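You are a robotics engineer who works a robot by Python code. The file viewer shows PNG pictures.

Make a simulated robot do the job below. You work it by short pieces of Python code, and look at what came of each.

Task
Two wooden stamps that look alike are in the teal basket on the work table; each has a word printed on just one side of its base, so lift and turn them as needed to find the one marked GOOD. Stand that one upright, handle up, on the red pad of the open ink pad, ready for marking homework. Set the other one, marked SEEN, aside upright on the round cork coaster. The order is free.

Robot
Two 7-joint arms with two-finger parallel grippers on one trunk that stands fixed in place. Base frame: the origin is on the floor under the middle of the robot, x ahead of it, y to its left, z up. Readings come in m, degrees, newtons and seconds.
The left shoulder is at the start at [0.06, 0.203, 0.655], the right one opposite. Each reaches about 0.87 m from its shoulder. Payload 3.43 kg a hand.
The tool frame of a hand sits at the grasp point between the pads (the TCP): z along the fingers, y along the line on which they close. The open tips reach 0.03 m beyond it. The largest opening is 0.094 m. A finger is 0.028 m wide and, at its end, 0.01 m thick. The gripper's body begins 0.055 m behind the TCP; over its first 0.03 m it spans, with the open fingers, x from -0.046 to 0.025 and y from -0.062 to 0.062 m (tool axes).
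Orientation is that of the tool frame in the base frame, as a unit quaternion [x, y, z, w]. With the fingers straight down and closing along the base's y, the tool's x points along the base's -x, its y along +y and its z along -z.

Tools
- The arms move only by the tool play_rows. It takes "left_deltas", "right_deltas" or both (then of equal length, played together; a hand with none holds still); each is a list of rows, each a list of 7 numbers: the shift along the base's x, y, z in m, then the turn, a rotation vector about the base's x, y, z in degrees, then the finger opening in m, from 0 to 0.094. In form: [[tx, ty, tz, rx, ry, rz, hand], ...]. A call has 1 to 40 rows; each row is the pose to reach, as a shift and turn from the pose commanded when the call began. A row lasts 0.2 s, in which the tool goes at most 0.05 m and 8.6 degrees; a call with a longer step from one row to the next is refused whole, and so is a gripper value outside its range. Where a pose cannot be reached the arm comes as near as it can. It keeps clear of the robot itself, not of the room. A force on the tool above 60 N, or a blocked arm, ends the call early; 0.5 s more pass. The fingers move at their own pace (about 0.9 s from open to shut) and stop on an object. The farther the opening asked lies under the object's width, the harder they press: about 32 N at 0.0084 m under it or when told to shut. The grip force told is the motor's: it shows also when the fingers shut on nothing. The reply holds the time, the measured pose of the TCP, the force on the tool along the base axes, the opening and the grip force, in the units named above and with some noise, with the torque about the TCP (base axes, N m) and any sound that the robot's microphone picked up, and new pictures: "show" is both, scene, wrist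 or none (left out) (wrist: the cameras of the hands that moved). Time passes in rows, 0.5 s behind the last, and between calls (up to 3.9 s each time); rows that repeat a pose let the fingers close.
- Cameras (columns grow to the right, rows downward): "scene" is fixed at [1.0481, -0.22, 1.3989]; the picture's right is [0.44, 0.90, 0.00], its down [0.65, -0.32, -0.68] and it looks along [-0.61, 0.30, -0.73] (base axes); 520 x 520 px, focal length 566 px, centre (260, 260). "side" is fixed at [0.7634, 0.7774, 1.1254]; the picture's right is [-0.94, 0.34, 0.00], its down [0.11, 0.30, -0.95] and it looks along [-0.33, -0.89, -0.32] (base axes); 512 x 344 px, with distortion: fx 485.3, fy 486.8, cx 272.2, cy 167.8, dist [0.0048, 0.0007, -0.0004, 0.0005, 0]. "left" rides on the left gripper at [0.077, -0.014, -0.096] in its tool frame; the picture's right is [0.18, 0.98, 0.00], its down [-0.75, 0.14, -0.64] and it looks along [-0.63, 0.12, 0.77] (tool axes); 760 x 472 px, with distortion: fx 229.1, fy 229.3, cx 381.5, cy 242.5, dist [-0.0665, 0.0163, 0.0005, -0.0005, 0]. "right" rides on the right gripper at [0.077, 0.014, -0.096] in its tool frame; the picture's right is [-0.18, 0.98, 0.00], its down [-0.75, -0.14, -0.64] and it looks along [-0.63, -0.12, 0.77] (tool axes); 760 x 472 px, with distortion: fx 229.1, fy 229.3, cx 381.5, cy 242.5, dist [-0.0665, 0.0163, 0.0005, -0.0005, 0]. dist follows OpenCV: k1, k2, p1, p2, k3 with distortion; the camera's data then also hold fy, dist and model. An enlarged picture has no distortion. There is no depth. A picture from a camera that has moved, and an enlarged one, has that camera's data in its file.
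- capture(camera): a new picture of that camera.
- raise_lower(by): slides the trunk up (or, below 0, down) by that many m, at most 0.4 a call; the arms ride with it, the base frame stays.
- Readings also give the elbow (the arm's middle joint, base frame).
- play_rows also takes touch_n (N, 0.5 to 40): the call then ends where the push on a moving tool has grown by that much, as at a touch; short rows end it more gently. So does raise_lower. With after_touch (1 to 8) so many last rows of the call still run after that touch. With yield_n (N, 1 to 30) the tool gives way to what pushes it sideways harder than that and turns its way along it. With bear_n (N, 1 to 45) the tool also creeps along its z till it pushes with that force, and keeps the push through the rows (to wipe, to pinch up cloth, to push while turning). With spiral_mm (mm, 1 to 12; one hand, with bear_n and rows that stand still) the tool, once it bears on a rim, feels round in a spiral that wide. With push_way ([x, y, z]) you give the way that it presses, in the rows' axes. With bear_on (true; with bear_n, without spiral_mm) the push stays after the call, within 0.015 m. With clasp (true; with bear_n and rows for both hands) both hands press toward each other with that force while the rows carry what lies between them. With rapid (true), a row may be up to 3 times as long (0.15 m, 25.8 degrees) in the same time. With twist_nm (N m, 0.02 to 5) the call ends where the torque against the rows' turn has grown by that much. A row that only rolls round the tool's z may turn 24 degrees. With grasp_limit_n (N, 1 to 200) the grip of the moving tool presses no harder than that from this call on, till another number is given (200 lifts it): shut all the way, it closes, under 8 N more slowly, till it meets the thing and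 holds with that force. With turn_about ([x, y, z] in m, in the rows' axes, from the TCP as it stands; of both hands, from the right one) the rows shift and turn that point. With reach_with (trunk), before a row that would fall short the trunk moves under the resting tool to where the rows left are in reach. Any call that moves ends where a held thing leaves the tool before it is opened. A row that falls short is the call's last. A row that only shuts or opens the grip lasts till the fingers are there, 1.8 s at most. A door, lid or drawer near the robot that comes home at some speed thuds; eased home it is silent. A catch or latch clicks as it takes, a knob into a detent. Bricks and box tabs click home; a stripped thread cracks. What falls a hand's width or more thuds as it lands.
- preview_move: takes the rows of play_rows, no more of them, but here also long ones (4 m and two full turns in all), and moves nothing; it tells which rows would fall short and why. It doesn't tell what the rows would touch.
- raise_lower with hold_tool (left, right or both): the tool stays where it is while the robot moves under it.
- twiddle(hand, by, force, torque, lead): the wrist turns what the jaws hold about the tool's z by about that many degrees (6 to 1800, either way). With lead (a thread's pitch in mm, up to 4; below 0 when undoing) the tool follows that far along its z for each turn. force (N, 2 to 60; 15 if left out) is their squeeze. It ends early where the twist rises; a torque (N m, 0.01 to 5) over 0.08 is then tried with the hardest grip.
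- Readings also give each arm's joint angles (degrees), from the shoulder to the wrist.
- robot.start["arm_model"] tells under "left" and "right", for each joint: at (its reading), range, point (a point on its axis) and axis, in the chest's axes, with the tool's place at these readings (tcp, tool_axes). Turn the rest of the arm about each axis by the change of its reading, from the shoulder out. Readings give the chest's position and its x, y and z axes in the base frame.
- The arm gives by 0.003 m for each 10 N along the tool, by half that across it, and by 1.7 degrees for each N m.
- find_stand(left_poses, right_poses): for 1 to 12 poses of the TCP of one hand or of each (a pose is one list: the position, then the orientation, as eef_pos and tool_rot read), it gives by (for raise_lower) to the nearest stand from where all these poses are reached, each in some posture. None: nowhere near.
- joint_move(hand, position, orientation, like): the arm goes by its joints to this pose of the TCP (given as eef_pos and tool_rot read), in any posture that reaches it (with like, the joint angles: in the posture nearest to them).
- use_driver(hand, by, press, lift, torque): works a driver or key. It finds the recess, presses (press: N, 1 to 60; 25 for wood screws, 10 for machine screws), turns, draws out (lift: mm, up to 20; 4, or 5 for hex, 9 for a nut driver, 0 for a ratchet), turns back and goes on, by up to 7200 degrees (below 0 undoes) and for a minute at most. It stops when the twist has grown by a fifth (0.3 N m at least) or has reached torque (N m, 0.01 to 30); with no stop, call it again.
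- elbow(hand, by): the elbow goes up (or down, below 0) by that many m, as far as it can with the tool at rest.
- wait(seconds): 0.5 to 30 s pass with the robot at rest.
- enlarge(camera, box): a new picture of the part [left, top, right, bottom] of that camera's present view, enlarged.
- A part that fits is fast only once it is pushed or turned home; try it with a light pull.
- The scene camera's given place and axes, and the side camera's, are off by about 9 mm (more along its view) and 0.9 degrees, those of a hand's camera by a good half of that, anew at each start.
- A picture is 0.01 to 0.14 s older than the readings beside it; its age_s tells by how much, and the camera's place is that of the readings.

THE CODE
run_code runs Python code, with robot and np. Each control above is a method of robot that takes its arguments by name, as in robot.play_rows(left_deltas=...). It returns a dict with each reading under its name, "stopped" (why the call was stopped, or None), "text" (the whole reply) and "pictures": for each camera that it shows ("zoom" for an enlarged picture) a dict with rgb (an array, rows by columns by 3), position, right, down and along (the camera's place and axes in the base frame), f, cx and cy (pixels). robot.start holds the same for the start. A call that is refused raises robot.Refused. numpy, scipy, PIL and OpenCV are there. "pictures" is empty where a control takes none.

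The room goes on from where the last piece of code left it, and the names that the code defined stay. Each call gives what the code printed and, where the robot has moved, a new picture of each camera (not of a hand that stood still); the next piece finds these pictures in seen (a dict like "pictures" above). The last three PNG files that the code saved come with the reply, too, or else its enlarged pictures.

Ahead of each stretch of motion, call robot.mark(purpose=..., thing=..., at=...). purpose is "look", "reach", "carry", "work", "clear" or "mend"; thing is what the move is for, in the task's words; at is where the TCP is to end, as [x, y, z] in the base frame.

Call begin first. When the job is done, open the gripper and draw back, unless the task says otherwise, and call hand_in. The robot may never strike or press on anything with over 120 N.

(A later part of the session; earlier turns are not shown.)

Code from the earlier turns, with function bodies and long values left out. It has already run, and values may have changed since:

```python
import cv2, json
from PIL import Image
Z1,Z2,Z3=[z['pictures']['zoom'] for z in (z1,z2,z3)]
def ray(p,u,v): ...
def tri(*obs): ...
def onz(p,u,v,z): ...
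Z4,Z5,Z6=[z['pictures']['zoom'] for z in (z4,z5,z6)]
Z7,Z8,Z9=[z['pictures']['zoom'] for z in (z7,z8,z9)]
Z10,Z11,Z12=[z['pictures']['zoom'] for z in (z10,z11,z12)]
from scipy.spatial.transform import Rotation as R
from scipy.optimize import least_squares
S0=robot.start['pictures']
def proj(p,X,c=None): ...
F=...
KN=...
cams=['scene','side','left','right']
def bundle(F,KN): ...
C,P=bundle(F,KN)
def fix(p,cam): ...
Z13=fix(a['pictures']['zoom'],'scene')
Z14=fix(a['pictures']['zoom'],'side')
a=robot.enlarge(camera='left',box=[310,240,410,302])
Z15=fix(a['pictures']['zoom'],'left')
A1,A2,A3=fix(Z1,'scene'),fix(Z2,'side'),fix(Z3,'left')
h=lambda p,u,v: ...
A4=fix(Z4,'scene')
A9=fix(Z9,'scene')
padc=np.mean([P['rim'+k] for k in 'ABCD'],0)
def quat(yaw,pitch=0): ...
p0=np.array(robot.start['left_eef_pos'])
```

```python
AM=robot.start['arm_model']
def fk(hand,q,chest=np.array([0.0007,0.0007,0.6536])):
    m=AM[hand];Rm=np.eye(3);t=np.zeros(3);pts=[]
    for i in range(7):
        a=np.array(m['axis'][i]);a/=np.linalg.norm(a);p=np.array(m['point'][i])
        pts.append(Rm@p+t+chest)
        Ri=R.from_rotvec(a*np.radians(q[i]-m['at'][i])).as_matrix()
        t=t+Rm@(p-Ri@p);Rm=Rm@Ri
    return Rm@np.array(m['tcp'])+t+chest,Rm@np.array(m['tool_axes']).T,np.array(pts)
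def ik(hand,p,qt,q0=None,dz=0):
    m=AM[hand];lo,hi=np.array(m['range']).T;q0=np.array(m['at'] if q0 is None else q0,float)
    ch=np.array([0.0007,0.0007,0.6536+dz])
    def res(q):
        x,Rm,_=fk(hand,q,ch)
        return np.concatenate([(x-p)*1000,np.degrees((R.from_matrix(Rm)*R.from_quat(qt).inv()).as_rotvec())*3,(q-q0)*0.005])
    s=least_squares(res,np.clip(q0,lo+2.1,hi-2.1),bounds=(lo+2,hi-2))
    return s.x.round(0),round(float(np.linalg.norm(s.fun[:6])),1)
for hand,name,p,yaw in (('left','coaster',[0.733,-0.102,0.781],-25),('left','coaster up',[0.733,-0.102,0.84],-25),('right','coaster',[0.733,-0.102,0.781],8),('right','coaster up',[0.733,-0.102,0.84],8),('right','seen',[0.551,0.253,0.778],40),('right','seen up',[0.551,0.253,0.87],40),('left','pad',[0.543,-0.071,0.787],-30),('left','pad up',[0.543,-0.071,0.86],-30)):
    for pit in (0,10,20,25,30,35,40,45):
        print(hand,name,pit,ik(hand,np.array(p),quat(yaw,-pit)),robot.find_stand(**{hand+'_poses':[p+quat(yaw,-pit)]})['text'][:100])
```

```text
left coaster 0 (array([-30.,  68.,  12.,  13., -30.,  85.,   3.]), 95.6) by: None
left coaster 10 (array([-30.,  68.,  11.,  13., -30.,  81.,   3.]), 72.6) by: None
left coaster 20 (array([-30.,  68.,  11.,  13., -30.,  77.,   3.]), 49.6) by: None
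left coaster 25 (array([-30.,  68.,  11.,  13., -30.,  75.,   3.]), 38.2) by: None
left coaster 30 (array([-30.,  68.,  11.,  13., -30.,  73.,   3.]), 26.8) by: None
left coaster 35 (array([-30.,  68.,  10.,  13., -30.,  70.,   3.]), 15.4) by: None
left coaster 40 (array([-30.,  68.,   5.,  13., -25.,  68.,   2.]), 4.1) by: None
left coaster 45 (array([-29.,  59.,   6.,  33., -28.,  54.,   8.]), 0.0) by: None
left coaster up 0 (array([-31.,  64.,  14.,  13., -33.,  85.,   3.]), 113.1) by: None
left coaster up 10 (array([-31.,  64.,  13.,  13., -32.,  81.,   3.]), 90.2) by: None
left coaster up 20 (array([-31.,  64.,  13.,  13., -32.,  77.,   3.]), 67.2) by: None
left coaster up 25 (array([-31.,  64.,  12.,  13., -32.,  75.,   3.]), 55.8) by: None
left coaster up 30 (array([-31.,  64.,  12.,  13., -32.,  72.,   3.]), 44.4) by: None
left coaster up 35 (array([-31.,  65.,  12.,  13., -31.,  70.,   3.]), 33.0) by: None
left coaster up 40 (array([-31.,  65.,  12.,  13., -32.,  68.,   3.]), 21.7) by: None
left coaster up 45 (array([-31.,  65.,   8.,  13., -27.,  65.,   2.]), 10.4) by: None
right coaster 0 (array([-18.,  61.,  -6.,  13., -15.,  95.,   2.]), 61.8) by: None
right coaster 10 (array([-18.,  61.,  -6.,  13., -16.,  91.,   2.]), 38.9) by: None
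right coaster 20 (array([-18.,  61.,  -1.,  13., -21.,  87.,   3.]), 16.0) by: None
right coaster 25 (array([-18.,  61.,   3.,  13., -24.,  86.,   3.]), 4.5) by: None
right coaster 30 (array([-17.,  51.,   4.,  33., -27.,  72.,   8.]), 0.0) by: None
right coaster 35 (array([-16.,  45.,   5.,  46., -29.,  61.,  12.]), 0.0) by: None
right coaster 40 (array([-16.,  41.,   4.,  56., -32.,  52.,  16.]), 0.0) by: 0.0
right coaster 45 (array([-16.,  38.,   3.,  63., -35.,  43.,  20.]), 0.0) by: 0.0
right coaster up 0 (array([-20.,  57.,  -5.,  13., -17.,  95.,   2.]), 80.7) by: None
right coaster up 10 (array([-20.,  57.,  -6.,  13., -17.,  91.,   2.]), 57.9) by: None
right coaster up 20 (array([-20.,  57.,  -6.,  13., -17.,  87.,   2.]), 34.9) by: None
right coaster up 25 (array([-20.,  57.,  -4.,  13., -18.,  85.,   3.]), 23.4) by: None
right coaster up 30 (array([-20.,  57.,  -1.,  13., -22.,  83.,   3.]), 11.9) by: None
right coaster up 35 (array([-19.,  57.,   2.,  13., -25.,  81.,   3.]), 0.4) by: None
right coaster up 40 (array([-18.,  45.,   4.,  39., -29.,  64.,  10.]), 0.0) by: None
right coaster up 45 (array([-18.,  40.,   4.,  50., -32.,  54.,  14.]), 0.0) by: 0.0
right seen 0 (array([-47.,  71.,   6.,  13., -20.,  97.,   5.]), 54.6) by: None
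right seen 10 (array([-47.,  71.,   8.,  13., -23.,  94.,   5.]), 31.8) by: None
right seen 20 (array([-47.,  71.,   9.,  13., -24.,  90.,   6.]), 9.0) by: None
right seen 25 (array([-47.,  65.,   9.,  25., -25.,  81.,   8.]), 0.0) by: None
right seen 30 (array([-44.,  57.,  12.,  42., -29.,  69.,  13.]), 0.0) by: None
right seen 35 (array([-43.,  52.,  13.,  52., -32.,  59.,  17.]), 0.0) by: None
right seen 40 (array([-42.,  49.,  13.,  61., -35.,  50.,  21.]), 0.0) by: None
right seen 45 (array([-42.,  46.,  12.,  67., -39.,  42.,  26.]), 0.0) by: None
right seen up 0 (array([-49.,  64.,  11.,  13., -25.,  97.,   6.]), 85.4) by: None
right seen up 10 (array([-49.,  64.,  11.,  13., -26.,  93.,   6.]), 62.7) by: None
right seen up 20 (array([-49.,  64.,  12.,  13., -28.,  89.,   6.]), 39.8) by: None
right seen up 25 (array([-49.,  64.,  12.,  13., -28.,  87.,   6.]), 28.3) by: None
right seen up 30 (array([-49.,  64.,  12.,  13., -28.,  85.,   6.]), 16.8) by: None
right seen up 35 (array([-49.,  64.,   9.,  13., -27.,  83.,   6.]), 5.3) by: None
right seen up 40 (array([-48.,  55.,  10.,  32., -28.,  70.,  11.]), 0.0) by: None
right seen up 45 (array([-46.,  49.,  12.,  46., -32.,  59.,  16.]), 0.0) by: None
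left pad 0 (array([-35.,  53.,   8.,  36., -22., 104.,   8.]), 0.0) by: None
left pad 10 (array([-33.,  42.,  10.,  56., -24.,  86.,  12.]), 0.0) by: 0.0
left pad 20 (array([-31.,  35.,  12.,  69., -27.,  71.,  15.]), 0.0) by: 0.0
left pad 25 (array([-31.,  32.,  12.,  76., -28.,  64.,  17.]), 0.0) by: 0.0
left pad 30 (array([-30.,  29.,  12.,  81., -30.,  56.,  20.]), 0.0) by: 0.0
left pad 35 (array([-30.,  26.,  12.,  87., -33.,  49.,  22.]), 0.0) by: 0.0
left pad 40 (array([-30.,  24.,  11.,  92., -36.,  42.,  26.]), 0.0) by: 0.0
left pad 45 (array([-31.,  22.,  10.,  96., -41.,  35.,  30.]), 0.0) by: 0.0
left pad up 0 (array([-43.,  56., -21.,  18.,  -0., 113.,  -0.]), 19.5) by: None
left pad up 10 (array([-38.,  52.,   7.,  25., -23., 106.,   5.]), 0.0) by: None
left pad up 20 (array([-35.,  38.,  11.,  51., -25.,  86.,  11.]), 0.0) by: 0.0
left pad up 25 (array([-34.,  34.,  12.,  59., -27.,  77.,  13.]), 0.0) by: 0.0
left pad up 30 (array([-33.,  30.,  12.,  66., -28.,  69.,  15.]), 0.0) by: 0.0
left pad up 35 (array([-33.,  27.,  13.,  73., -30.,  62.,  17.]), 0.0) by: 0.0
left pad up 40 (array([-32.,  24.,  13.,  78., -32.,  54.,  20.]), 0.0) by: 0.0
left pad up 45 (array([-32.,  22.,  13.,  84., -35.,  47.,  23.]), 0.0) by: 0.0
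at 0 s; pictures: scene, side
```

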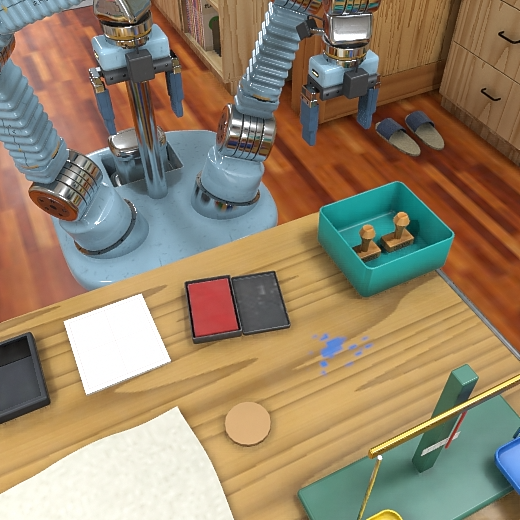

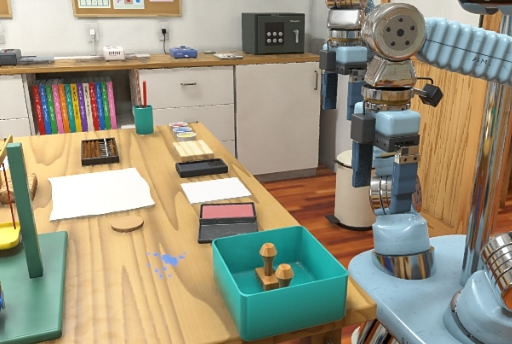

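```python
SC,SD=fix(S0['scene'],'scene'),fix(S0['side'],'side')
print('balance post top',tri((SC,464,374),(SD,15,146)),'base corner',tri((SC,299,493),(SD,67,232)),'beam end',[onz(SC,372,453,z) for z in (0.88,0.92)])
print('red',[onz(A4,u,v,0.7325) for u,v in((72,158),(231,134),(274,340),(102,368))])
def tcp_for(knob,yaw,tilt,d=0.012):
    return np.array(knob)-d*R.from_quat(quat(yaw,-tilt)).apply([0,0,1])
cmd={'p':p0.copy(),'R':R.from_quat(robot.start['left_tool_rot'])}
def row(p,yaw,tilt,g):
    return list(map(float,np.array(p)-cmd['p']))+list(map(float,(R.from_quat(quat(yaw,-tilt))*cmd['R'].inv()).as_rotvec(degrees=True)))+[float(g)]
seenK=np.array([0.5515,0.2533,0.778]);goodK=np.array([0.5515,0.1892,0.778])
coK=np.array([0.733,-0.1016,0.781]);padK=np.array([0.543,-0.0707,0.7875])
for T in (45,47,50):
    g=tcp_for(seenK,0,T);c=tcp_for(coK,-25,T)
    W=[(g+[-0.03,0,0.045],0,T),(g,0,T),(g+[0,0,0.095],0,T),([0.61,0.08,0.87],-13,T),(c+[-0.02,0.03,0.05],-23,T),(c+[0,0,0.025],-25,T),(c,-25,T),(c+[-0.04,0.02,0.06],-25,T)]
    print(T,robot.preview_move(left_deltas=[row(*w,0.044) for w in W])['text'])
    for w in W:
        q,e=ik('left',np.array(w[0]),quat(w[1],-w[2]));print('  ',np.round(w[0],3),q,e,fk('left',q)[2][[3,4,5]].round(3).tolist())
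```

```text
balance post top (array([0.8747, 0.0595, 0.9358]), [0.0002, 0.0002]) base corner (array([ 0.8392, -0.0864,  0.73  ]), [0.0007, 0.0007]) beam end [array([ 0.8837, -0.0391,  0.88  ]), array([ 0.8962, -0.0539,  0.92  ])]
red [array([ 0.4878, -0.0882,  0.7325]), array([ 0.5038, -0.0284,  0.7325]), array([ 0.6001, -0.054 ,  0.7325]), array([ 0.5841, -0.1138,  0.7325])]
45 every row is in reach
   [0.513 0.253 0.831] [-13.  -7.  -2. 108. -36.  41.  23.] 0.0 [[0.054, 0.324, 0.978], [0.159, 0.31, 1.001], [0.366, 0.258, 0.976]]
   [0.543 0.253 0.786] [-11.  -1.  -3. 110. -39.  32.  26.] 0.0 [[0.089, 0.317, 0.979], [0.196, 0.304, 0.986], [0.398, 0.253, 0.93]]
   [0.543 0.253 0.881] [-14.  -1.  -0.  94. -32.  49.  18.] 0.0 [[0.089, 0.314, 0.98], [0.189, 0.301, 1.018], [0.398, 0.249, 1.026]]
   [0.61 0.08 0.87] [-22.  18.   7.  80. -35.  49.  22.] 0.0 [[0.188, 0.258, 0.971], [0.281, 0.219, 1.009], [0.467, 0.112, 1.017]]
   [ 0.705 -0.068  0.839] [-29.  50.   7.  40. -29.  57.  10.] 0.0 [[0.308, 0.135, 0.885], [0.394, 0.098, 0.938], [0.573, -0.013, 0.98]]
   [ 0.725 -0.098  0.814] [-30.  60.   6.  25. -26.  61.   5.] 0.0 [[0.331, 0.1, 0.842], [0.415, 0.069, 0.902], [0.596, -0.033, 0.96]]
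   [ 0.725 -0.098  0.789] [-29.  56.   7.  37. -29.  53.   9.] 0.0 [[0.324, 0.116, 0.859], [0.412, 0.077, 0.907], [0.592, -0.037, 0.938]]
   [ 0.685 -0.078  0.849] [-30.  46.   8.  44. -30.  57.  11.] 0.0 [[0.292, 0.144, 0.903], [0.377, 0.104, 0.957], [0.552, -0.013, 1.001]]
47 every row is in reach
   [0.513 0.253 0.831] [-13.  -7.  -1. 110. -38.  38.  25.] 0.0 [[0.054, 0.323, 0.978], [0.159, 0.307, 0.998], [0.364, 0.249, 0.968]]
   [0.543 0.253 0.786] [-11.  -2.  -3. 111. -42.  30.  28.] 0.0 [[0.084, 0.319, 0.979], [0.19, 0.305, 0.986], [0.392, 0.254, 0.93]]
   [0.543 0.253 0.881] [-14.  -2.  -0.  96. -33.  46.  19.] 0.0 [[0.083, 0.316, 0.98], [0.184, 0.302, 1.017], [0.392, 0.248, 1.021]]
   [0.61 0.08 0.87] [-22.  17.   6.  82. -36.  46.  24.] 0.0 [[0.183, 0.261, 0.972], [0.277, 0.222, 1.008], [0.465, 0.117, 1.011]]
   [ 0.705 -0.068  0.839] [-29.  48.   7.  45. -30.  53.  12.] 0.0 [[0.301, 0.142, 0.893], [0.389, 0.101, 0.942], [0.567, -0.015, 0.973]]
   [ 0.725 -0.098  0.814] [-30.  56.   6.  34. -28.  55.   8.] 0.0 [[0.321, 0.112, 0.861], [0.408, 0.075, 0.913], [0.588, -0.036, 0.955]]
   [ 0.725 -0.098  0.789] [-29.  54.   7.  42. -30.  49.  11.] 0.0 [[0.319, 0.123, 0.868], [0.408, 0.08, 0.912], [0.586, -0.039, 0.932]]
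   [ 0.685 -0.078  0.849] [-30.  45.   8.  49. -31.  52.  12.] 0.0 [[0.289, 0.148, 0.907], [0.375, 0.103, 0.955], [0.549, -0.02, 0.985]]
50 every row is in reach
   [0.512 0.253 0.831] [-12.  -9.  -1. 112. -41.  34.  28.] 0.0 [[0.042, 0.325, 0.977], [0.147, 0.311, 0.996], [0.353, 0.256, 0.965]]
   [0.542 0.253 0.786] [-10.  -3.  -3. 114. -47.  26.  33.] 0.0 [[0.078, 0.32, 0.979], [0.185, 0.307, 0.982], [0.384, 0.257, 0.918]]
   [0.542 0.253 0.881] [-14.  -3.  -1.  99. -36.  42.  21.] 0.0 [[0.077, 0.318, 0.98], [0.179, 0.304, 1.012], [0.388, 0.251, 1.008]]
   [0.61 0.08 0.87] [-22.  16.   6.  85. -39.  42.  26.] 0.0 [[0.178, 0.264, 0.973], [0.272, 0.223, 1.006], [0.459, 0.116, 1.002]]
   [ 0.705 -0.068  0.839] [-28.  45.   7.  51. -32.  47.  14.] 0.0 [[0.294, 0.156, 0.904], [0.383, 0.113, 0.947], [0.562, -0.006, 0.967]]
   [ 0.725 -0.098  0.814] [-29.  53.   7.  42. -30.  47.  11.] 0.0 [[0.316, 0.126, 0.873], [0.404, 0.084, 0.918], [0.583, -0.034, 0.942]]
   [ 0.725 -0.098  0.789] [-28.  51.   6.  49. -32.  42.  14.] 0.0 [[0.313, 0.137, 0.879], [0.404, 0.092, 0.916], [0.583, -0.028, 0.921]]
   [ 0.685 -0.078  0.849] [-29.  42.   8.  54. -33.  47.  15.] 0.0 [[0.281, 0.161, 0.916], [0.368, 0.116, 0.961], [0.543, -0.008, 0.984]]
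at 0 s; pictures: scene, side
```

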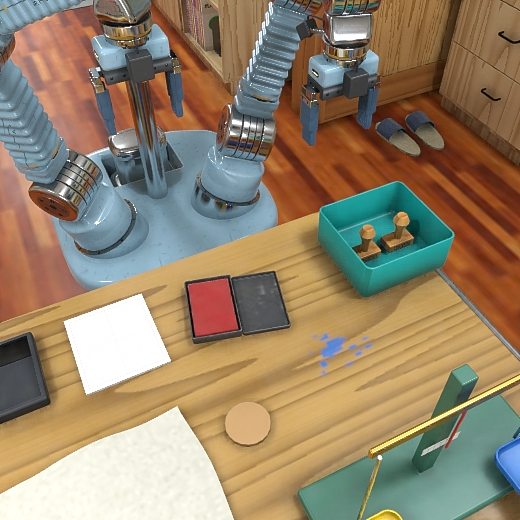

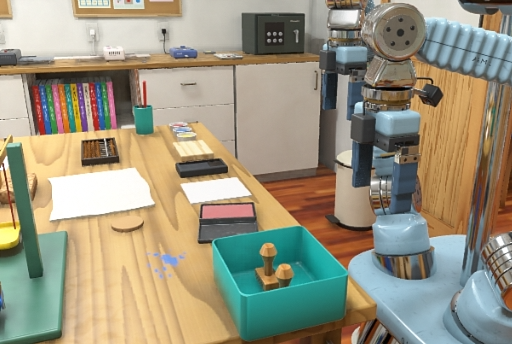

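```python
from scipy.interpolate import PchipInterpolator
state=np.array([*p0,0,0,0.094])   # x y z yaw tilt grip
def plan(wps,n):
    W=np.array([state]+[list(w) for w in wps],float)
    d=np.maximum(np.linalg.norm(np.diff(W[:,:3],axis=0),axis=1),1e-4)
    s=np.r_[0,np.cumsum(d)]/d.sum();f=PchipInterpolator(s,W)
    t=np.arange(1,n+1)/n;Q=f(3*t*t-2*t**3)
    return Q,[row(q[:3],*q[3:]) for q in Q]
def brief(r):
    print({k:r[k] for k in ('stopped','clock','left_eef_pos','left_tool_rot','left_contact_force','left_gripper_width','left_grasp_force','left_joint angles','left_elbow','chest position')})
def go(wps,n,**kw):
    global state
    Q,rows=plan(wps,n)
    pv=robot.preview_move(left_deltas=rows)['text']
    assert 'every row is in reach' in pv,pv
    r=robot.play_rows(left_deltas=rows,**kw)
    state=Q[-1].copy()
    if r['stopped']: state[:3]=r['left_eef_pos']
    cmd['p']=state[:3].copy();cmd['R']=R.from_quat(quat(state[3],-state[4]))
    print(r['text'].split('right_eef_pos')[0], r['stopped'],[l for l in r['text'].split('\n') if 'sound' in l or 'heard' in l])
    print('err mm',((np.array(r['left_eef_pos'])-Q[-1,:3])*1000).round(1),'deg',(R.from_quat(r['left_tool_rot'])*cmd['R'].inv()).as_rotvec(degrees=True).round(2))
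    return r
T=47
gS=tcp_for(seenK,0,T);pre=gS+[-0.028,0,0.045]
robot.mark(purpose='reach',thing='stamp marked SEEN',at=gS.round(4).tolist())
r=go([[0.465,0.246,0.868,0,33,0.06],[*pre,0,T,0.044]],11)
a=robot.enlarge(camera='left',box=[270,170,490,330]);L1=fix(a['pictures']['zoom'],'left')
a=robot.enlarge(camera='scene',box=[320,130,460,270]);S1=fix(a['pictures']['zoom'],'scene')
a=robot.enlarge(camera='side',box=[220,170,440,320]);D1=fix(a['pictures']['zoom'],'side')
for p in (L1,S1,D1): print(proj(p,[0.5515,0.2533,0.7892]),proj(p,[0.5515,0.1892,0.7892]))
```

```text
clock: 3.4
left_eef_pos: [0.5156, 0.2511, 0.8341]
left_tool_rot: [0.002, 0.917, 0.0, 0.398]
left_contact_force: [0.2, 0.1, 0.2]
left_torque: [0.0, 0.01, 0.02]
left_gripper_width: 0.0437
left_grasp_force: 0.1
left_joint angles: [-12.5, -7.2, -0.3, 108.7, -37.7, 38.6, 24.5]
left_elbow: [0.0536, 0.3238, 0.9787]
 None []
err mm [ 0.9 -2.2  2.9] deg [ 0.09  0.08 -0.21]
[389.16294381  73.31012369] [121.99791694  28.32955746]
[305.89571805 316.35890488] [178.12276751 363.31311018]
[150.21620716 223.08300331] [112.8894551  173.42005216]
at 3 s; pictures: scene, left, side, 110_zoom.png, 111_zoom.png, 112_zoom.png
```

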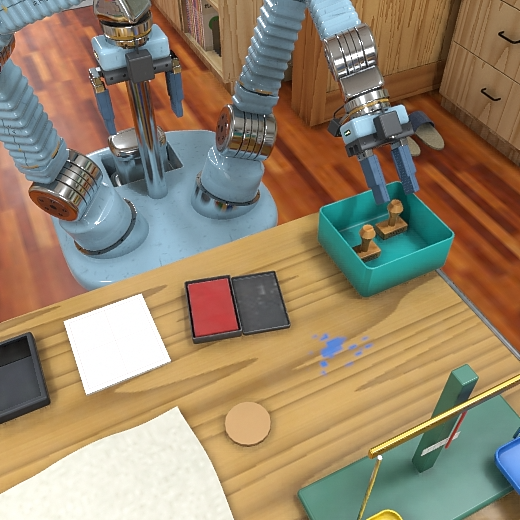

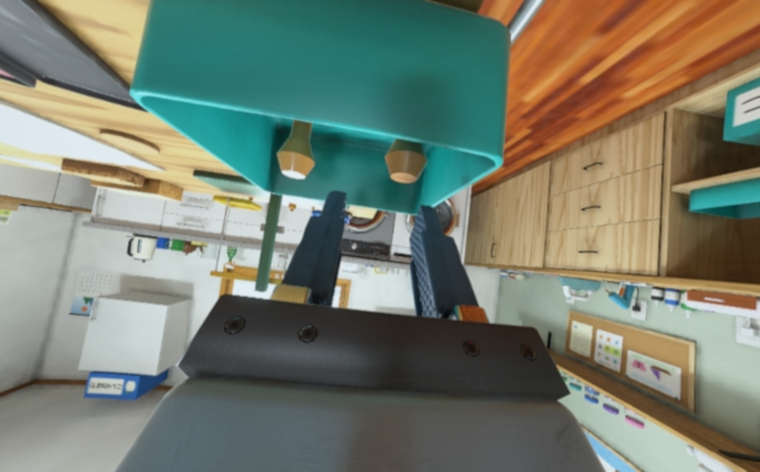

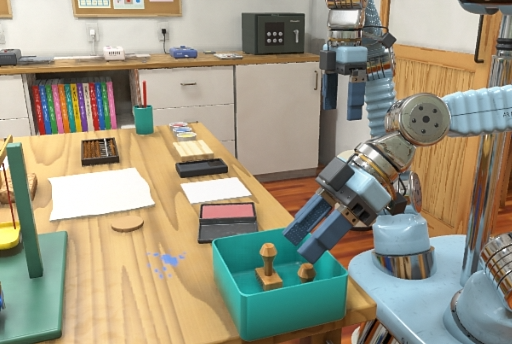

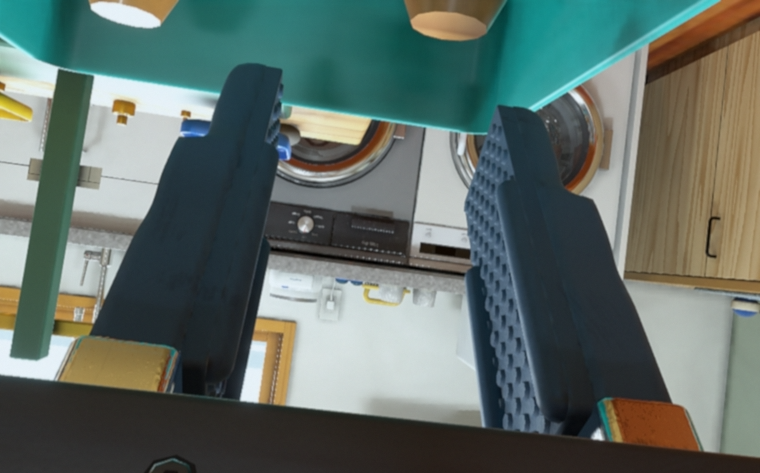

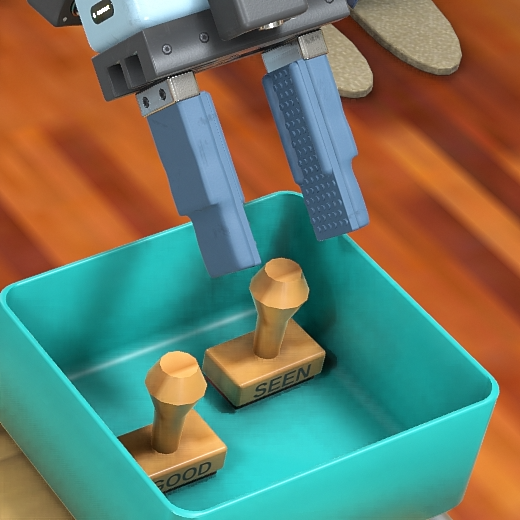

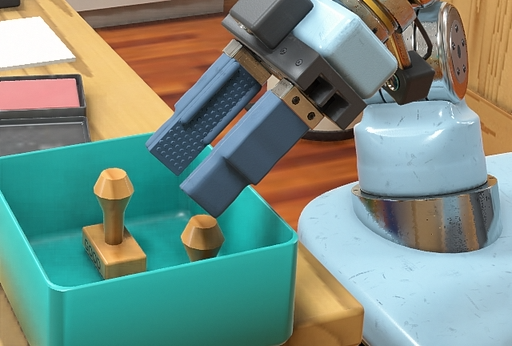

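```python
print('seen',tri((L1,449,25),(S1,284,271),(D1,203,221)))
print('good',tri((L1,125,13),(S1,178,364),(D1,113,174)))
a=robot.enlarge(camera='left',box=[270,105,470,230]);L2=fix(a['pictures']['zoom'],'left')
a=robot.enlarge(camera='scene',box=[345,180,430,265]);S2=fix(a['pictures']['zoom'],'scene')
a=robot.enlarge(camera='side',box=[250,215,365,292]);D2=fix(a['pictures']['zoom'],'side')
X=tri((L1,449,25),(S1,284,271),(D1,203,221))[0]
pm=np.array(r['left_eef_pos']);Rm=R.from_quat(r['left_tool_rot'])
for p in (L2,S2,D2):
    print(proj(p,X).round(0),[proj(p,pm+Rm.apply([sx*0.014,sy*0.022,0.03])).round(0).tolist() for sy in(-1,1) for sx in (-1,1)])
print(r['text'])
```

```text
seen (array([0.5217, 0.2617, 0.7875]), [0.0019, 0.0015, 0.0015])
good (array([0.5507, 0.1894, 0.7873]), [0.0016, 0.0007, 0.0014])
[506. 292.] [[279.0, 495.0], [292.0, 364.0], [510.0, 529.0], [551.0, 406.0]]
[309. 141.] [[284.0, 131.0], [228.0, 147.0], [430.0, 79.0], [370.0, 97.0]]
[254. 233.] [[138.0, 91.0], [195.0, 141.0], [192.0, 157.0], [252.0, 208.0]]
clock: 3.4
left_eef_pos: [0.5156, 0.2511, 0.8341]
left_tool_rot: [0.002, 0.917, 0.0, 0.398]
left_contact_force: [0.2, 0.1, 0.2]
left_torque: [0.0, 0.01, 0.02]
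left_gripper_width: 0.0437
left_grasp_force: 0.1
left_joint angles: [-12.5, -7.2, -0.3, 108.7, -37.7, 38.6, 24.5]
left_elbow: [0.0536, 0.3238, 0.9787]
right_eef_pos: [0.3039, -0.0691, 0.9399]
right_tool_rot: [0.001, 1.0, 0.001, -0.001]
right_contact_force: [0.2, 0.4, -0.3]
right_torque: [-0.01, 0.03, 0.0]
right_gripper_width: 0.0941
right_grasp_force: 0.0
right_joint angles: [-42.0, 6.1, 9.6, 76.1, -14.5, 113.3, 47.7]
right_elbow: [0.1096, -0.2693, 0.991]
left joints allow a turn about the tool's z of: [200.0, -150.0]
trunk travel left (down, up): [-0.21, 0.04]
chest position: [0.0006, 0.0008, 0.6536]
chest axes: [[1.0, 0.0, -0.0014], [0.0, 1.0, -0.0004], [0.0014, 0.0004, 1.0]]
at 3 s; pictures: 114_zoom.png, 115_zoom.png, 116_zoom.png
```

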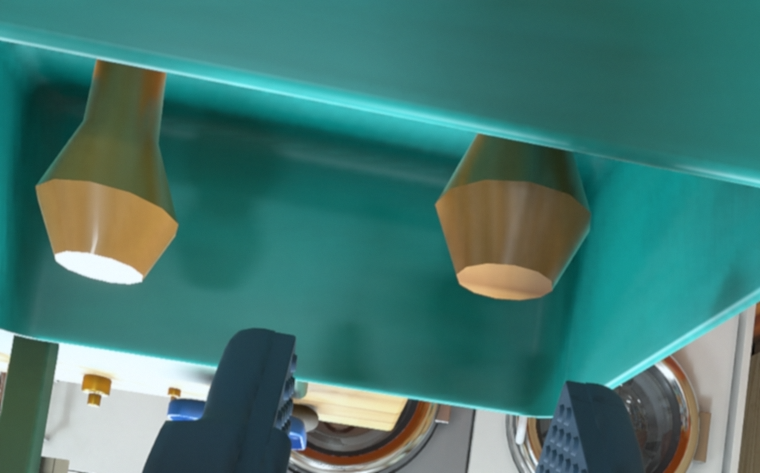

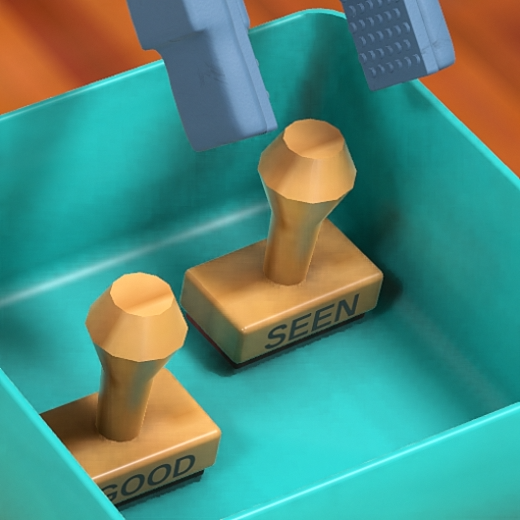

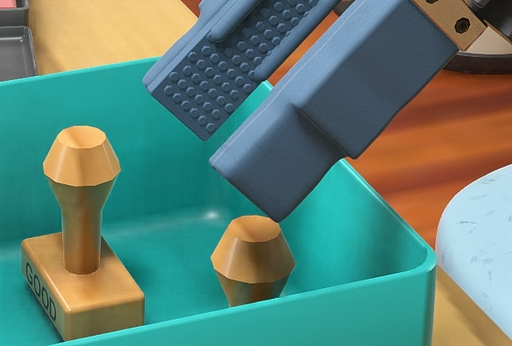

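```python
def unfix(p,cam):
    c=C[cam];M2=np.array([p['right'],p['down'],p['along']]);M=R.from_rotvec(c[3:]).as_matrix().T@M2
    q=dict(p);q['position']=np.array(p['position'])-M.T@c[:3];q['right'],q['down'],q['along']=M;return q
l2,s2,d2,l1,s1,d1=unfix(L2,'left'),unfix(S2,'scene'),unfix(D2,'side'),unfix(L1,'left'),unfix(S1,'scene'),unfix(D1,'side')
lw=seen['left']
F2=dict(F)
F2['goodtop']=F['goodtop']+[('left',l2,99,267),('scene',s2,141,294),('side',d2,81,138)]
F2['seen2']=[('left',l2,505,281),('scene',s2,313,139),('side',d2,254,229)]
F2['seenring']=[('left',l2,513,212),('scene',s2,307,170),('side',d2,253,261)]
F2['bk_-x+y']=[('scene',Z1,292,43),('side',Z2,423,169),('left',Z3,620,216),('left',lw,501,163)]
F2['bk_-x-y']=[('scene',Z1,3,145),('side',Z2,311,54),('left',Z3,137,149),('left',lw,132,93)]
tp=lambda v:pm+Rm.apply(v)
KN2=KN+[('left',l2,296,335,tp([0.013,-0.0219,0.03])),('left',l2,566,381,tp([0.013,0.0219,0.03])),
('scene',s2,398,83,tp([0,0.0219,0.03])),('scene',s2,277,128,tp([-0.013,-0.0219,0.03])),
('side',d2,177,116,tp([0,-0.0219,0.03])),('side',d2,247,194,tp([0,0.0319,0.03]))]
Cold=C
C,P=bundle(F2,KN2)
S2n=fix(s2,'scene');S1n=fix(s1,'scene');D2n=fix(d2,'side');L2n=fix(l2,'left')
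print('seen base',[onz(S2n,u,v,0.7405) for u,v in((186,270),(244,335),(384,274))])
zr=P['bk_-x+y'][2]
print('+y wall',[onz(D2n,u,v,zr) for u,v in((100,335),(250,304),(380,277))],[onz(S2n,u,v,zr) for u,v in((430,97),(510,171))])
print('-x wall',[onz(L2n,u,v,zr) for u,v in((200,76),(500,135),(700,176))],[onz(S2n,u,v,zr) for u,v in((20,108),(150,63))])
```

```text
scene [-5.5  4.7 -1.3] [ 0.35  0.76 -0.1 ]
side [-0.8 -1.1 -8.5] [ 0.19 -0.07 -0.14]
left [ 1.4 -3.8  1.7] [-0.25  0.02  0.12]
right [ 0.3  4.4 -7.6] [0.12 0.06 0.02]
goodtop [0.5544 0.1888 0.7901] [0.8 0.6 0.6] [(2.3, 0.6), (-0.3, 0.6), (2.6, -1.4), (-1.6, 0.6), (-0.2, -0.2), (0.3, -0.9)]
seentop [0.5541 0.252  0.7905] [0.9 0.8 0.8] [(0.6, 0.0), (-0.1, -0.7), (0.8, -1.4), (-0.4, 0.5)]
rimA [ 0.4859 -0.0912  0.7361] [1.3 1.1 1.3] [(0.6, -0.5), (0.1, -2.0), (0.1, 1.7), (-2.9, -0.3)]
rimB [ 0.5031 -0.0229  0.7348] [1.1 1.  1.2] [(0.6, 0.7), (-0.4, -0.4), (1.3, -0.7), (-0.6, -0.5)]
rimC [ 0.6071 -0.0502  0.736 ] [1.4 1.1 1.4] [(-0.6, 0.5), (0.0, 1.2), (1.5, 0.6)]
rimD [ 0.5902 -0.1183  0.7363] [1.3 1.2 1.5] [(0.7, 0.5), (-0.5, 0.2), (0.6, 0.5)]
redA [ 0.4914 -0.0884  0.734 ] [1.4 1.2 1.5] [(0.1, 0.2), (0.2, -0.2)]
redD [ 0.5869 -0.113   0.734 ] [1.5 1.7 1.7] [(0.1, -0.2), (-0.2, -0.4)]
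lidE [0.5207 0.0468 0.7276] [1.1 0.9 1.2] [(0.7, 0.8), (-1.2, 0.4), (1.4, -2.9)]
lidF [0.6248 0.0189 0.7285] [1.3 1.2 1.5] [(0.4, 0.8), (0.6, -0.5)]
paper1 [ 0.4688 -0.1569  0.7238] [1.4 1.4 1.6] [(-2.8, 0.7), (-0.0, 0.8), (0.3, -0.2)]
paper2 [ 0.6026 -0.1569  0.7249] [1.4 1.3 1.6] [(0.0, 0.0), (0.5, -0.4), (0.1, 0.1)]
coaster [ 0.737  -0.1013  0.7285] [1.6 1.5 2. ] [(-0.2, -0.3), (-0.2, 0.1)]
cloth [ 0.6754 -0.1736  0.7264] [1.6 1.5 1.8] [(-0.4, -0.3), (-0.8, 1.0), (0.4, 0.4)]
seen2 [0.5249 0.2611 0.7898] [0.8 0.6 0.6] [(0.3, 0.1), (-1.2, 0.4), (-0.4, -0.1)]
seenring [0.5247 0.2609 0.7783] [0.9 0.6 0.7] [(0.3, 0.5), (-3.5, 1.7), (0.2, 0.5)]
bk_-x+y [0.4831 0.2959 0.7905] [0.8 0.8 0.7] [(0.5, -0.8), (0.1, -0.4), (1.5, 1.0), (-0.1, -0.2)]
bk_-x-y [0.4833 0.1461 0.7898] [0.8 0.7 0.7] [(-0.7, -1.5), (-1.8, -1.8), (0.2, -0.5), (0.1, -0.1)]
[[-0.6, -1.1], [-2.6, -1.3], [-0.6, -2.5], [-6.4, -1.8], [3.8, 1.1], [4.3, 0.9], [2.4, 0.0], [1.5, 4.8], [-7.8, 2.7], [-3.6, 1.9], [-0.0, -0.1], [-0.7, 2.7], [-0.9, 6.9]]
seen base [array([0.5115, 0.239 , 0.7405]), array([0.5395, 0.2388, 0.7405]), array([0.5367, 0.2864, 0.7405])]
+y wall [array([0.5886, 0.2993, 0.7905]), array([0.5432, 0.2995, 0.7905]), array([0.5021, 0.2996, 0.7905])] [array([0.5254, 0.2984, 0.7905]), array([0.5585, 0.2993, 0.7905])]
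-x wall [array([0.4806, 0.2184, 0.7905]), array([0.4804, 0.2506, 0.7905]), array([0.4807, 0.2737, 0.7905])] [array([0.4808, 0.1989, 0.7905]), array([0.4807, 0.2398, 0.7905])]
at 3 s; pictures: none, as the robot has not moved
```

```python
off=np.array(r['left_eef_pos'])-state[:3]
state[:3]=r['left_eef_pos'];cmd['p']=state[:3].copy()
seenK=np.array([0.5248,0.261,0.7785])
gS=np.array([0.517,0.2600,0.7880])
robot.mark(purpose='reach',thing='stamp marked SEEN',at=gS.tolist())
r=go([[0.5165,0.2592,0.818,0,T,0.038],[*gS,0,T,0.038]],10,touch_n=4)
def zoom(cam,box):
    return fix(robot.enlarge(camera=cam,box=box)['pictures']['zoom'],cam)
L3=zoom('left',[280,150,480,280]);S3=zoom('scene',[345,160,445,260]);D3=zoom('side',[250,215,365,292])
for p in (L3,S3,D3): print(proj(p,P['seen2']).round(0))
```

```text
clock: 6.2
left_eef_pos: [0.5161, 0.2599, 0.7876]
left_tool_rot: [0.001, 0.918, 0.0, 0.397]
left_contact_force: [-0.4, -0.2, 1.0]
left_torque: [0.05, 0.01, 0.0]
left_gripper_width: 0.0378
left_grasp_force: 0.1
left_joint angles: [-9.9, -6.7, -2.2, 115.4, -41.0, 30.4, 27.0]
left_elbow: [0.0578, 0.3223, 0.9774]
 None []
err mm [-0.9 -0.1 -0.4] deg [ 0.05  0.23 -0.11]
[375. 372.]
[265. 222.]
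[254. 229.]
at 6 s; pictures: scene, left, side, 119_zoom.png, 120_zoom.png, 121_zoom.png
```

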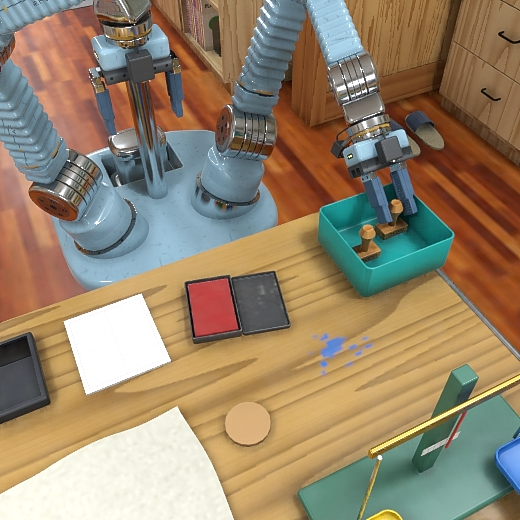

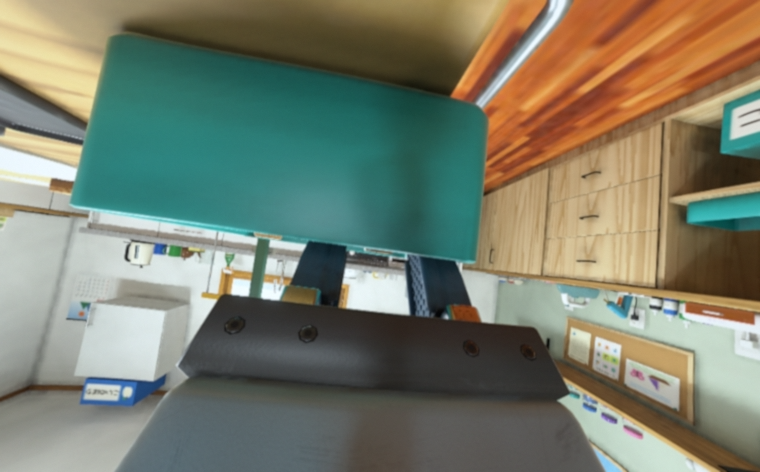

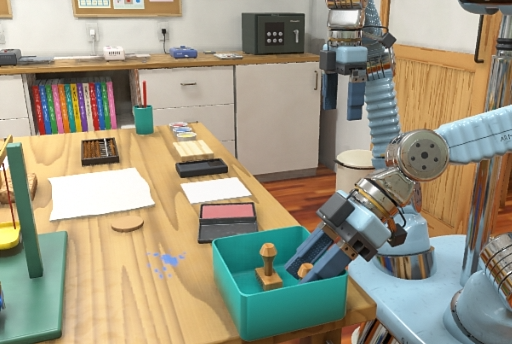

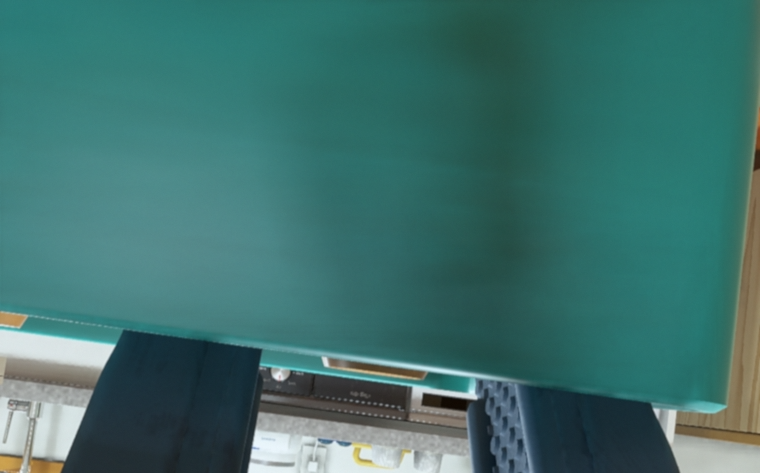

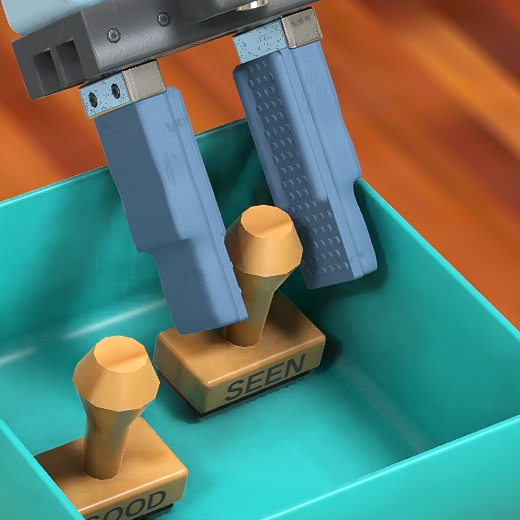

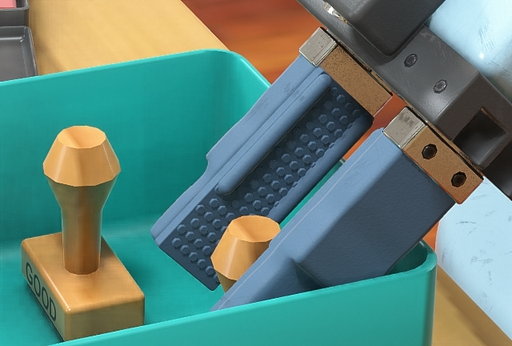

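```python
r=robot.play_rows(left_deltas=[[0,0,0,0,0,0,0.0]],grasp_limit_n=18)
state[5]=0.0
brief(r)
S3=zoom('scene',[345,160,445,260]);D3=zoom('side',[250,215,365,292])
graspS=(np.array(r['left_eef_pos']),R.from_quat(r['left_tool_rot']))
```

```text
{'stopped': None, 'clock': 7.3, 'left_eef_pos': [0.5156, 0.2602, 0.7881], 'left_tool_rot': [0.0, 0.916, -0.002, 0.401], 'left_contact_force': [0.8, 0.0, 2.7], 'left_gripper_width': 0.0246, 'left_grasp_force': 15.7, 'left_joint angles': [-9.9, -6.9, -2.2, 115.6, -40.8, 30.1, 26.9], 'left_elbow': [0.0535, 0.3223, 0.98], 'chest position': [0.0006, 0.0008, 0.6536]}
at 7 s; pictures: scene, left, side, 124_zoom.png, 125_zoom.png
```

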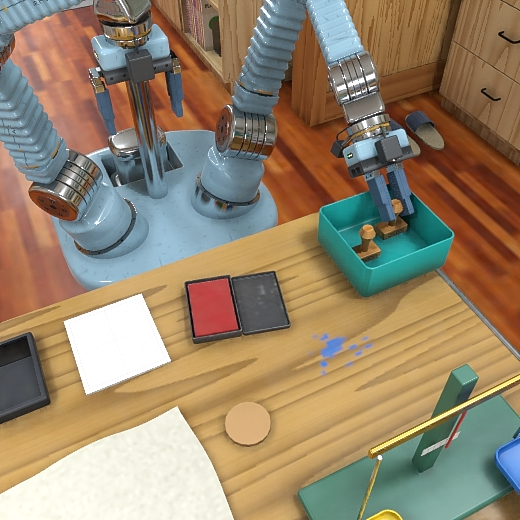

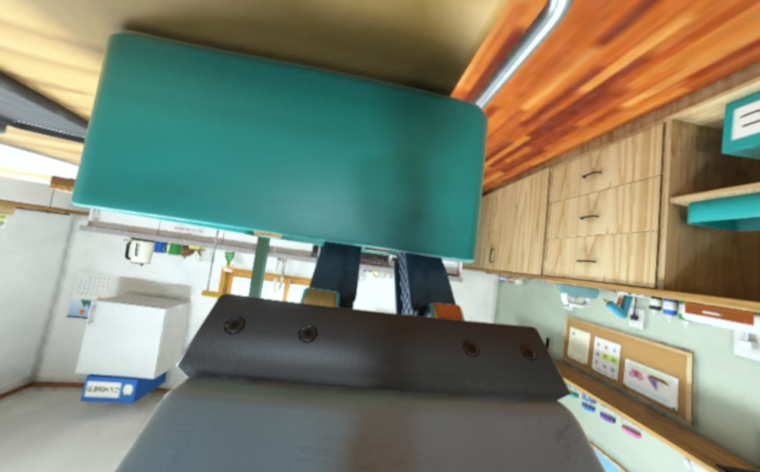

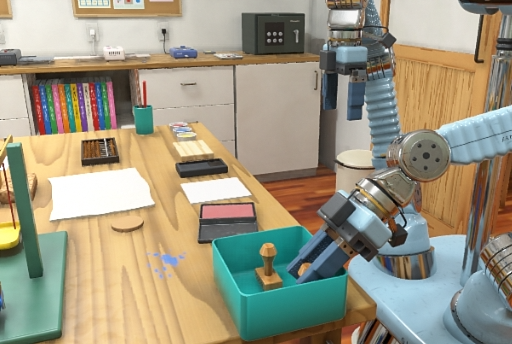

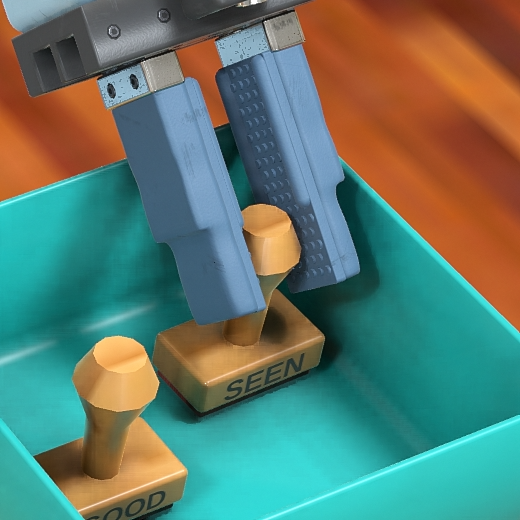

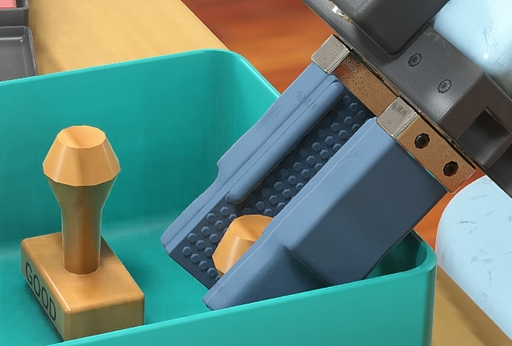

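```python
co=P['coaster'].copy()
cS=co-R.from_euler('z',-25,degrees=True).apply([0.0088,0.0005,0])+[0,0,0.064]
robot.mark(purpose='carry',thing='stamp marked SEEN to the cork coaster',at=cS.round(4).tolist())
r=go([[0.518,0.258,0.835,0,T,0],[0.524,0.248,0.872,0,T,0],[0.555,0.19,0.886,-5,T,0],[0.62,0.075,0.876,-14,T,0],[0.705,-0.066,0.838,-23,T,0],[*(cS+[0,0,0.017]),-25,T,0]],22)
L4=zoom('left',[280,90,500,270]);S4=zoom('scene',[195,350,305,460]);D4=zoom('side',[65,150,200,240])
for p in (L4,S4,D4): print(proj(p,co).round(0))
```

```text
clock: 12.7
left_eef_pos: [0.7278, -0.0981, 0.8081]
left_tool_rot: [0.2, 0.895, -0.088, 0.388]
left_contact_force: [0.1, -0.2, 0.3]
left_torque: [-0.02, -0.02, -0.02]
left_gripper_width: 0.0246
left_grasp_force: 16.0
left_joint angles: [-27.7, 56.1, 12.5, 34.5, -34.2, 54.8, 9.5]
left_elbow: [0.324, 0.1191, 0.8578]
 None []
err mm [-1.  -0.1 -1.4] deg [-0.08  0.14 -0.25]
[399.  78.]
[250. 346.]
[235. 275.]
at 13 s; pictures: scene, left, side, 129_zoom.png, 130_zoom.png, 131_zoom.png
```

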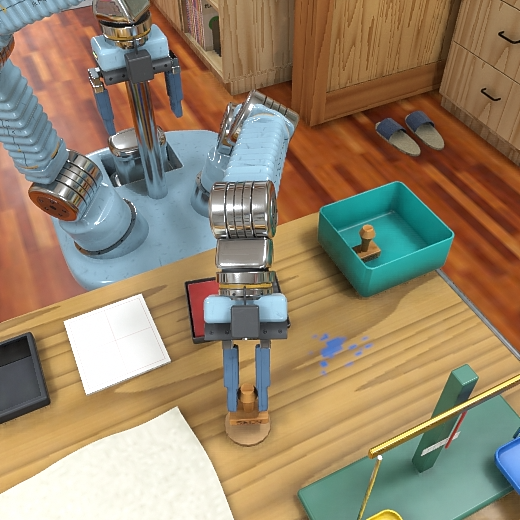

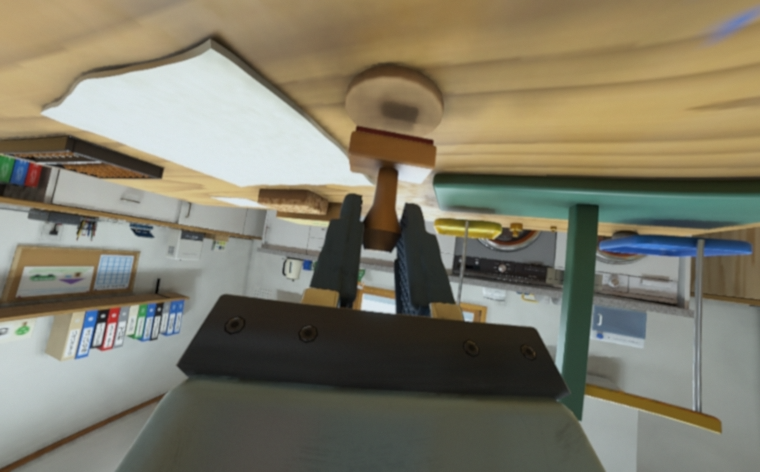

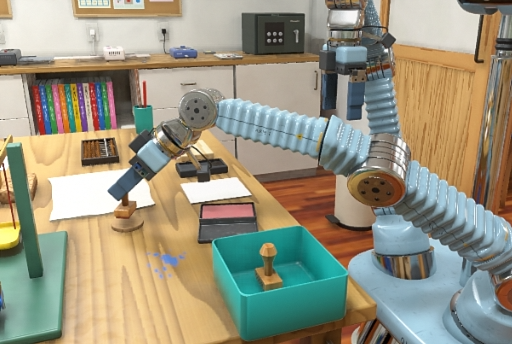

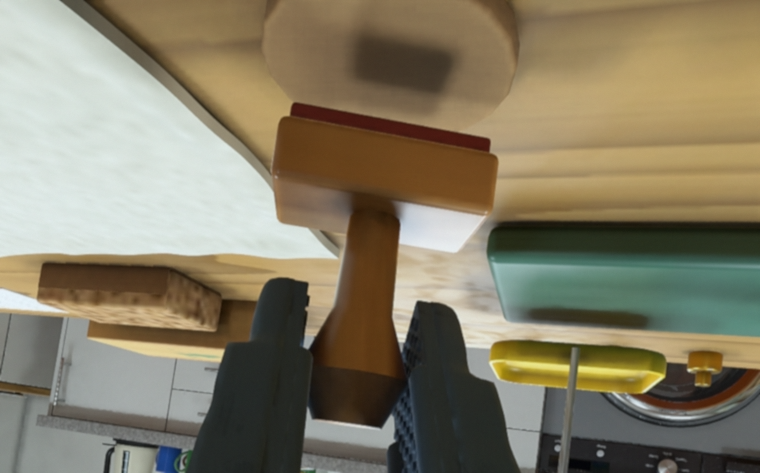

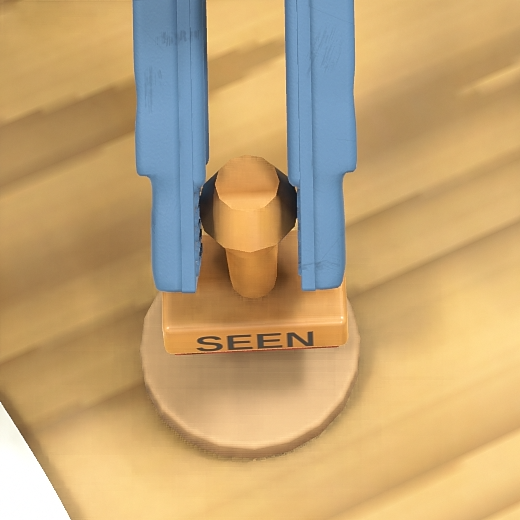

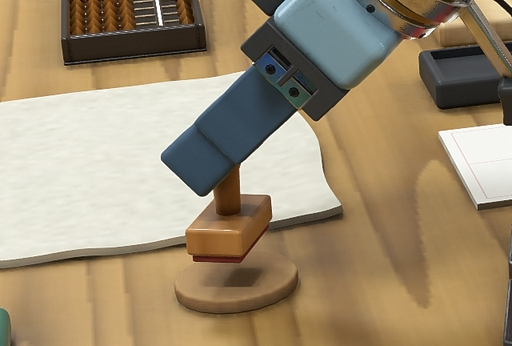

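```python
L5=zoom('left',[300,50,490,170]);S5=zoom('scene',[205,372,292,459]);D5=zoom('side',[83,180,169,238])
def stamp_pts(x):
    return lambda v: x[:3]+R.from_euler('xyz',x[3:],degrees=True).apply(v)
# stamp frame: origin at the middle of the base's top face
obs=[(S4,247,183,(0,0,0.0485)),(S4,163,327,(0.0135,-0.0237,0)),(S4,348,320,(0.0135,0.0237,0)),(S4,166,354,(0.0135,-0.0235,-0.0135)),(S4,346,346,(0.0135,0.0235,-0.0135)),
(D4,186,229,(0.014,0.0237,0)),(D4,244,231,(-0.014,0.0237,0)),(D4,271,196,(-0.0137,-0.0237,0)),(D4,228,211,(0,0,0)),
(L4,272,176,(-0.0137,-0.0237,0)),(L4,492,211,(-0.0137,0.0237,0)),(L4,278,222,(0.0137,-0.0237,0)),(L4,458,252,(0.0137,0.0237,0)),(L4,279,116,(-0.0137,-0.0237,-0.0137)),(L4,498,155,(-0.0137,0.0237,-0.0137)),(L4,347,422,(0,0,0.0485))]
def fitstamp(obs,x0):
    s=least_squares(lambda x:np.concatenate([proj(p,stamp_pts(x)(v))-[u,w] for p,u,w,v in obs]),x0,x_scale=[.001]*3+[1]*3)
    print(s.x.round(4),np.abs(s.fun).max().round(1),'bottom',stamp_pts(s.x)([0,0,-0.018]).round(4));return s.x
xs=fitstamp(obs,np.array([0.737,-0.101,0.76,0,0,-25.]))
for n,p in (('a',L5),('b',S5),('c',D5)):
    im=p['rgb'].copy()
    for t in np.linspace(0,6.28,40):
        cv2.circle(im,tuple(int(v) for v in proj(p,co+[0.03*np.cos(t),0.03*np.sin(t),0]).round()),1,(0,0,255),-1)
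    Image.fromarray(im).save(n+'.png')
```

```text
[  0.736   -0.101    0.7639  -0.1332   0.1108 -21.538 ] 7.0 bottom [ 0.736  -0.101   0.7459]
at 13 s; pictures: a.png, b.png, c.png
```

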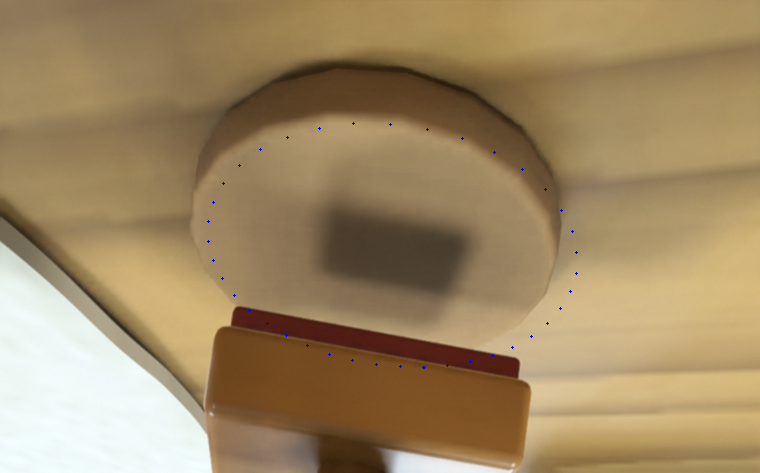

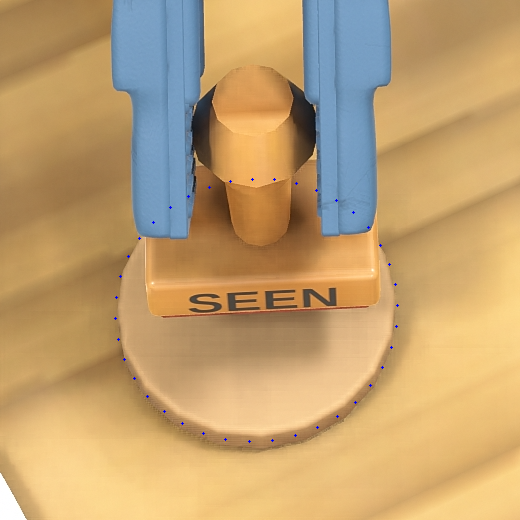

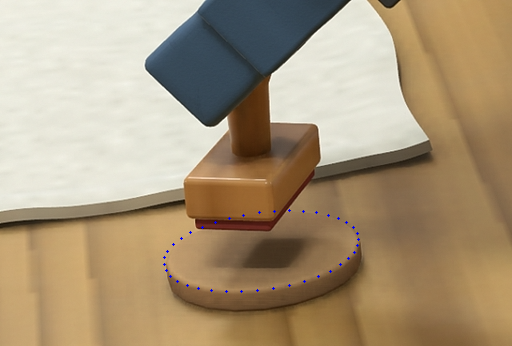

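```python
tgt=state[:3]+[0,-0.0015,-0.0195]
r=go([[*tgt,-25,T,0]],8,touch_n=2.5)
L5=zoom('left',[300,80,490,200]);S5=zoom('scene',[205,372,292,459]);D5=zoom('side',[83,180,169,238])
```

```text
clock: 14.9
left_eef_pos: [0.7287, -0.0986, 0.7918]
left_tool_rot: [0.199, 0.896, -0.086, 0.388]
left_contact_force: [-0.5, 0.0, -1.3]
left_torque: [0.0, 0.03, -0.03]
left_gripper_width: 0.0246
left_grasp_force: 15.7
left_joint angles: [-27.0, 54.8, 11.7, 39.8, -34.5, 51.0, 11.3]
left_elbow: [0.3251, 0.1257, 0.8605]
 stopped in row 8 (left hand): the force on the tool changed by as much as was asked; the commanded pose now lies on the row's line, as far along as the tool got []
err mm [-0.1  0.9  1.8] deg [ 0.09  0.15 -0.04]
at 15 s; pictures: scene, left, side, 138_zoom.png, 139_zoom.png, 140_zoom.png
```

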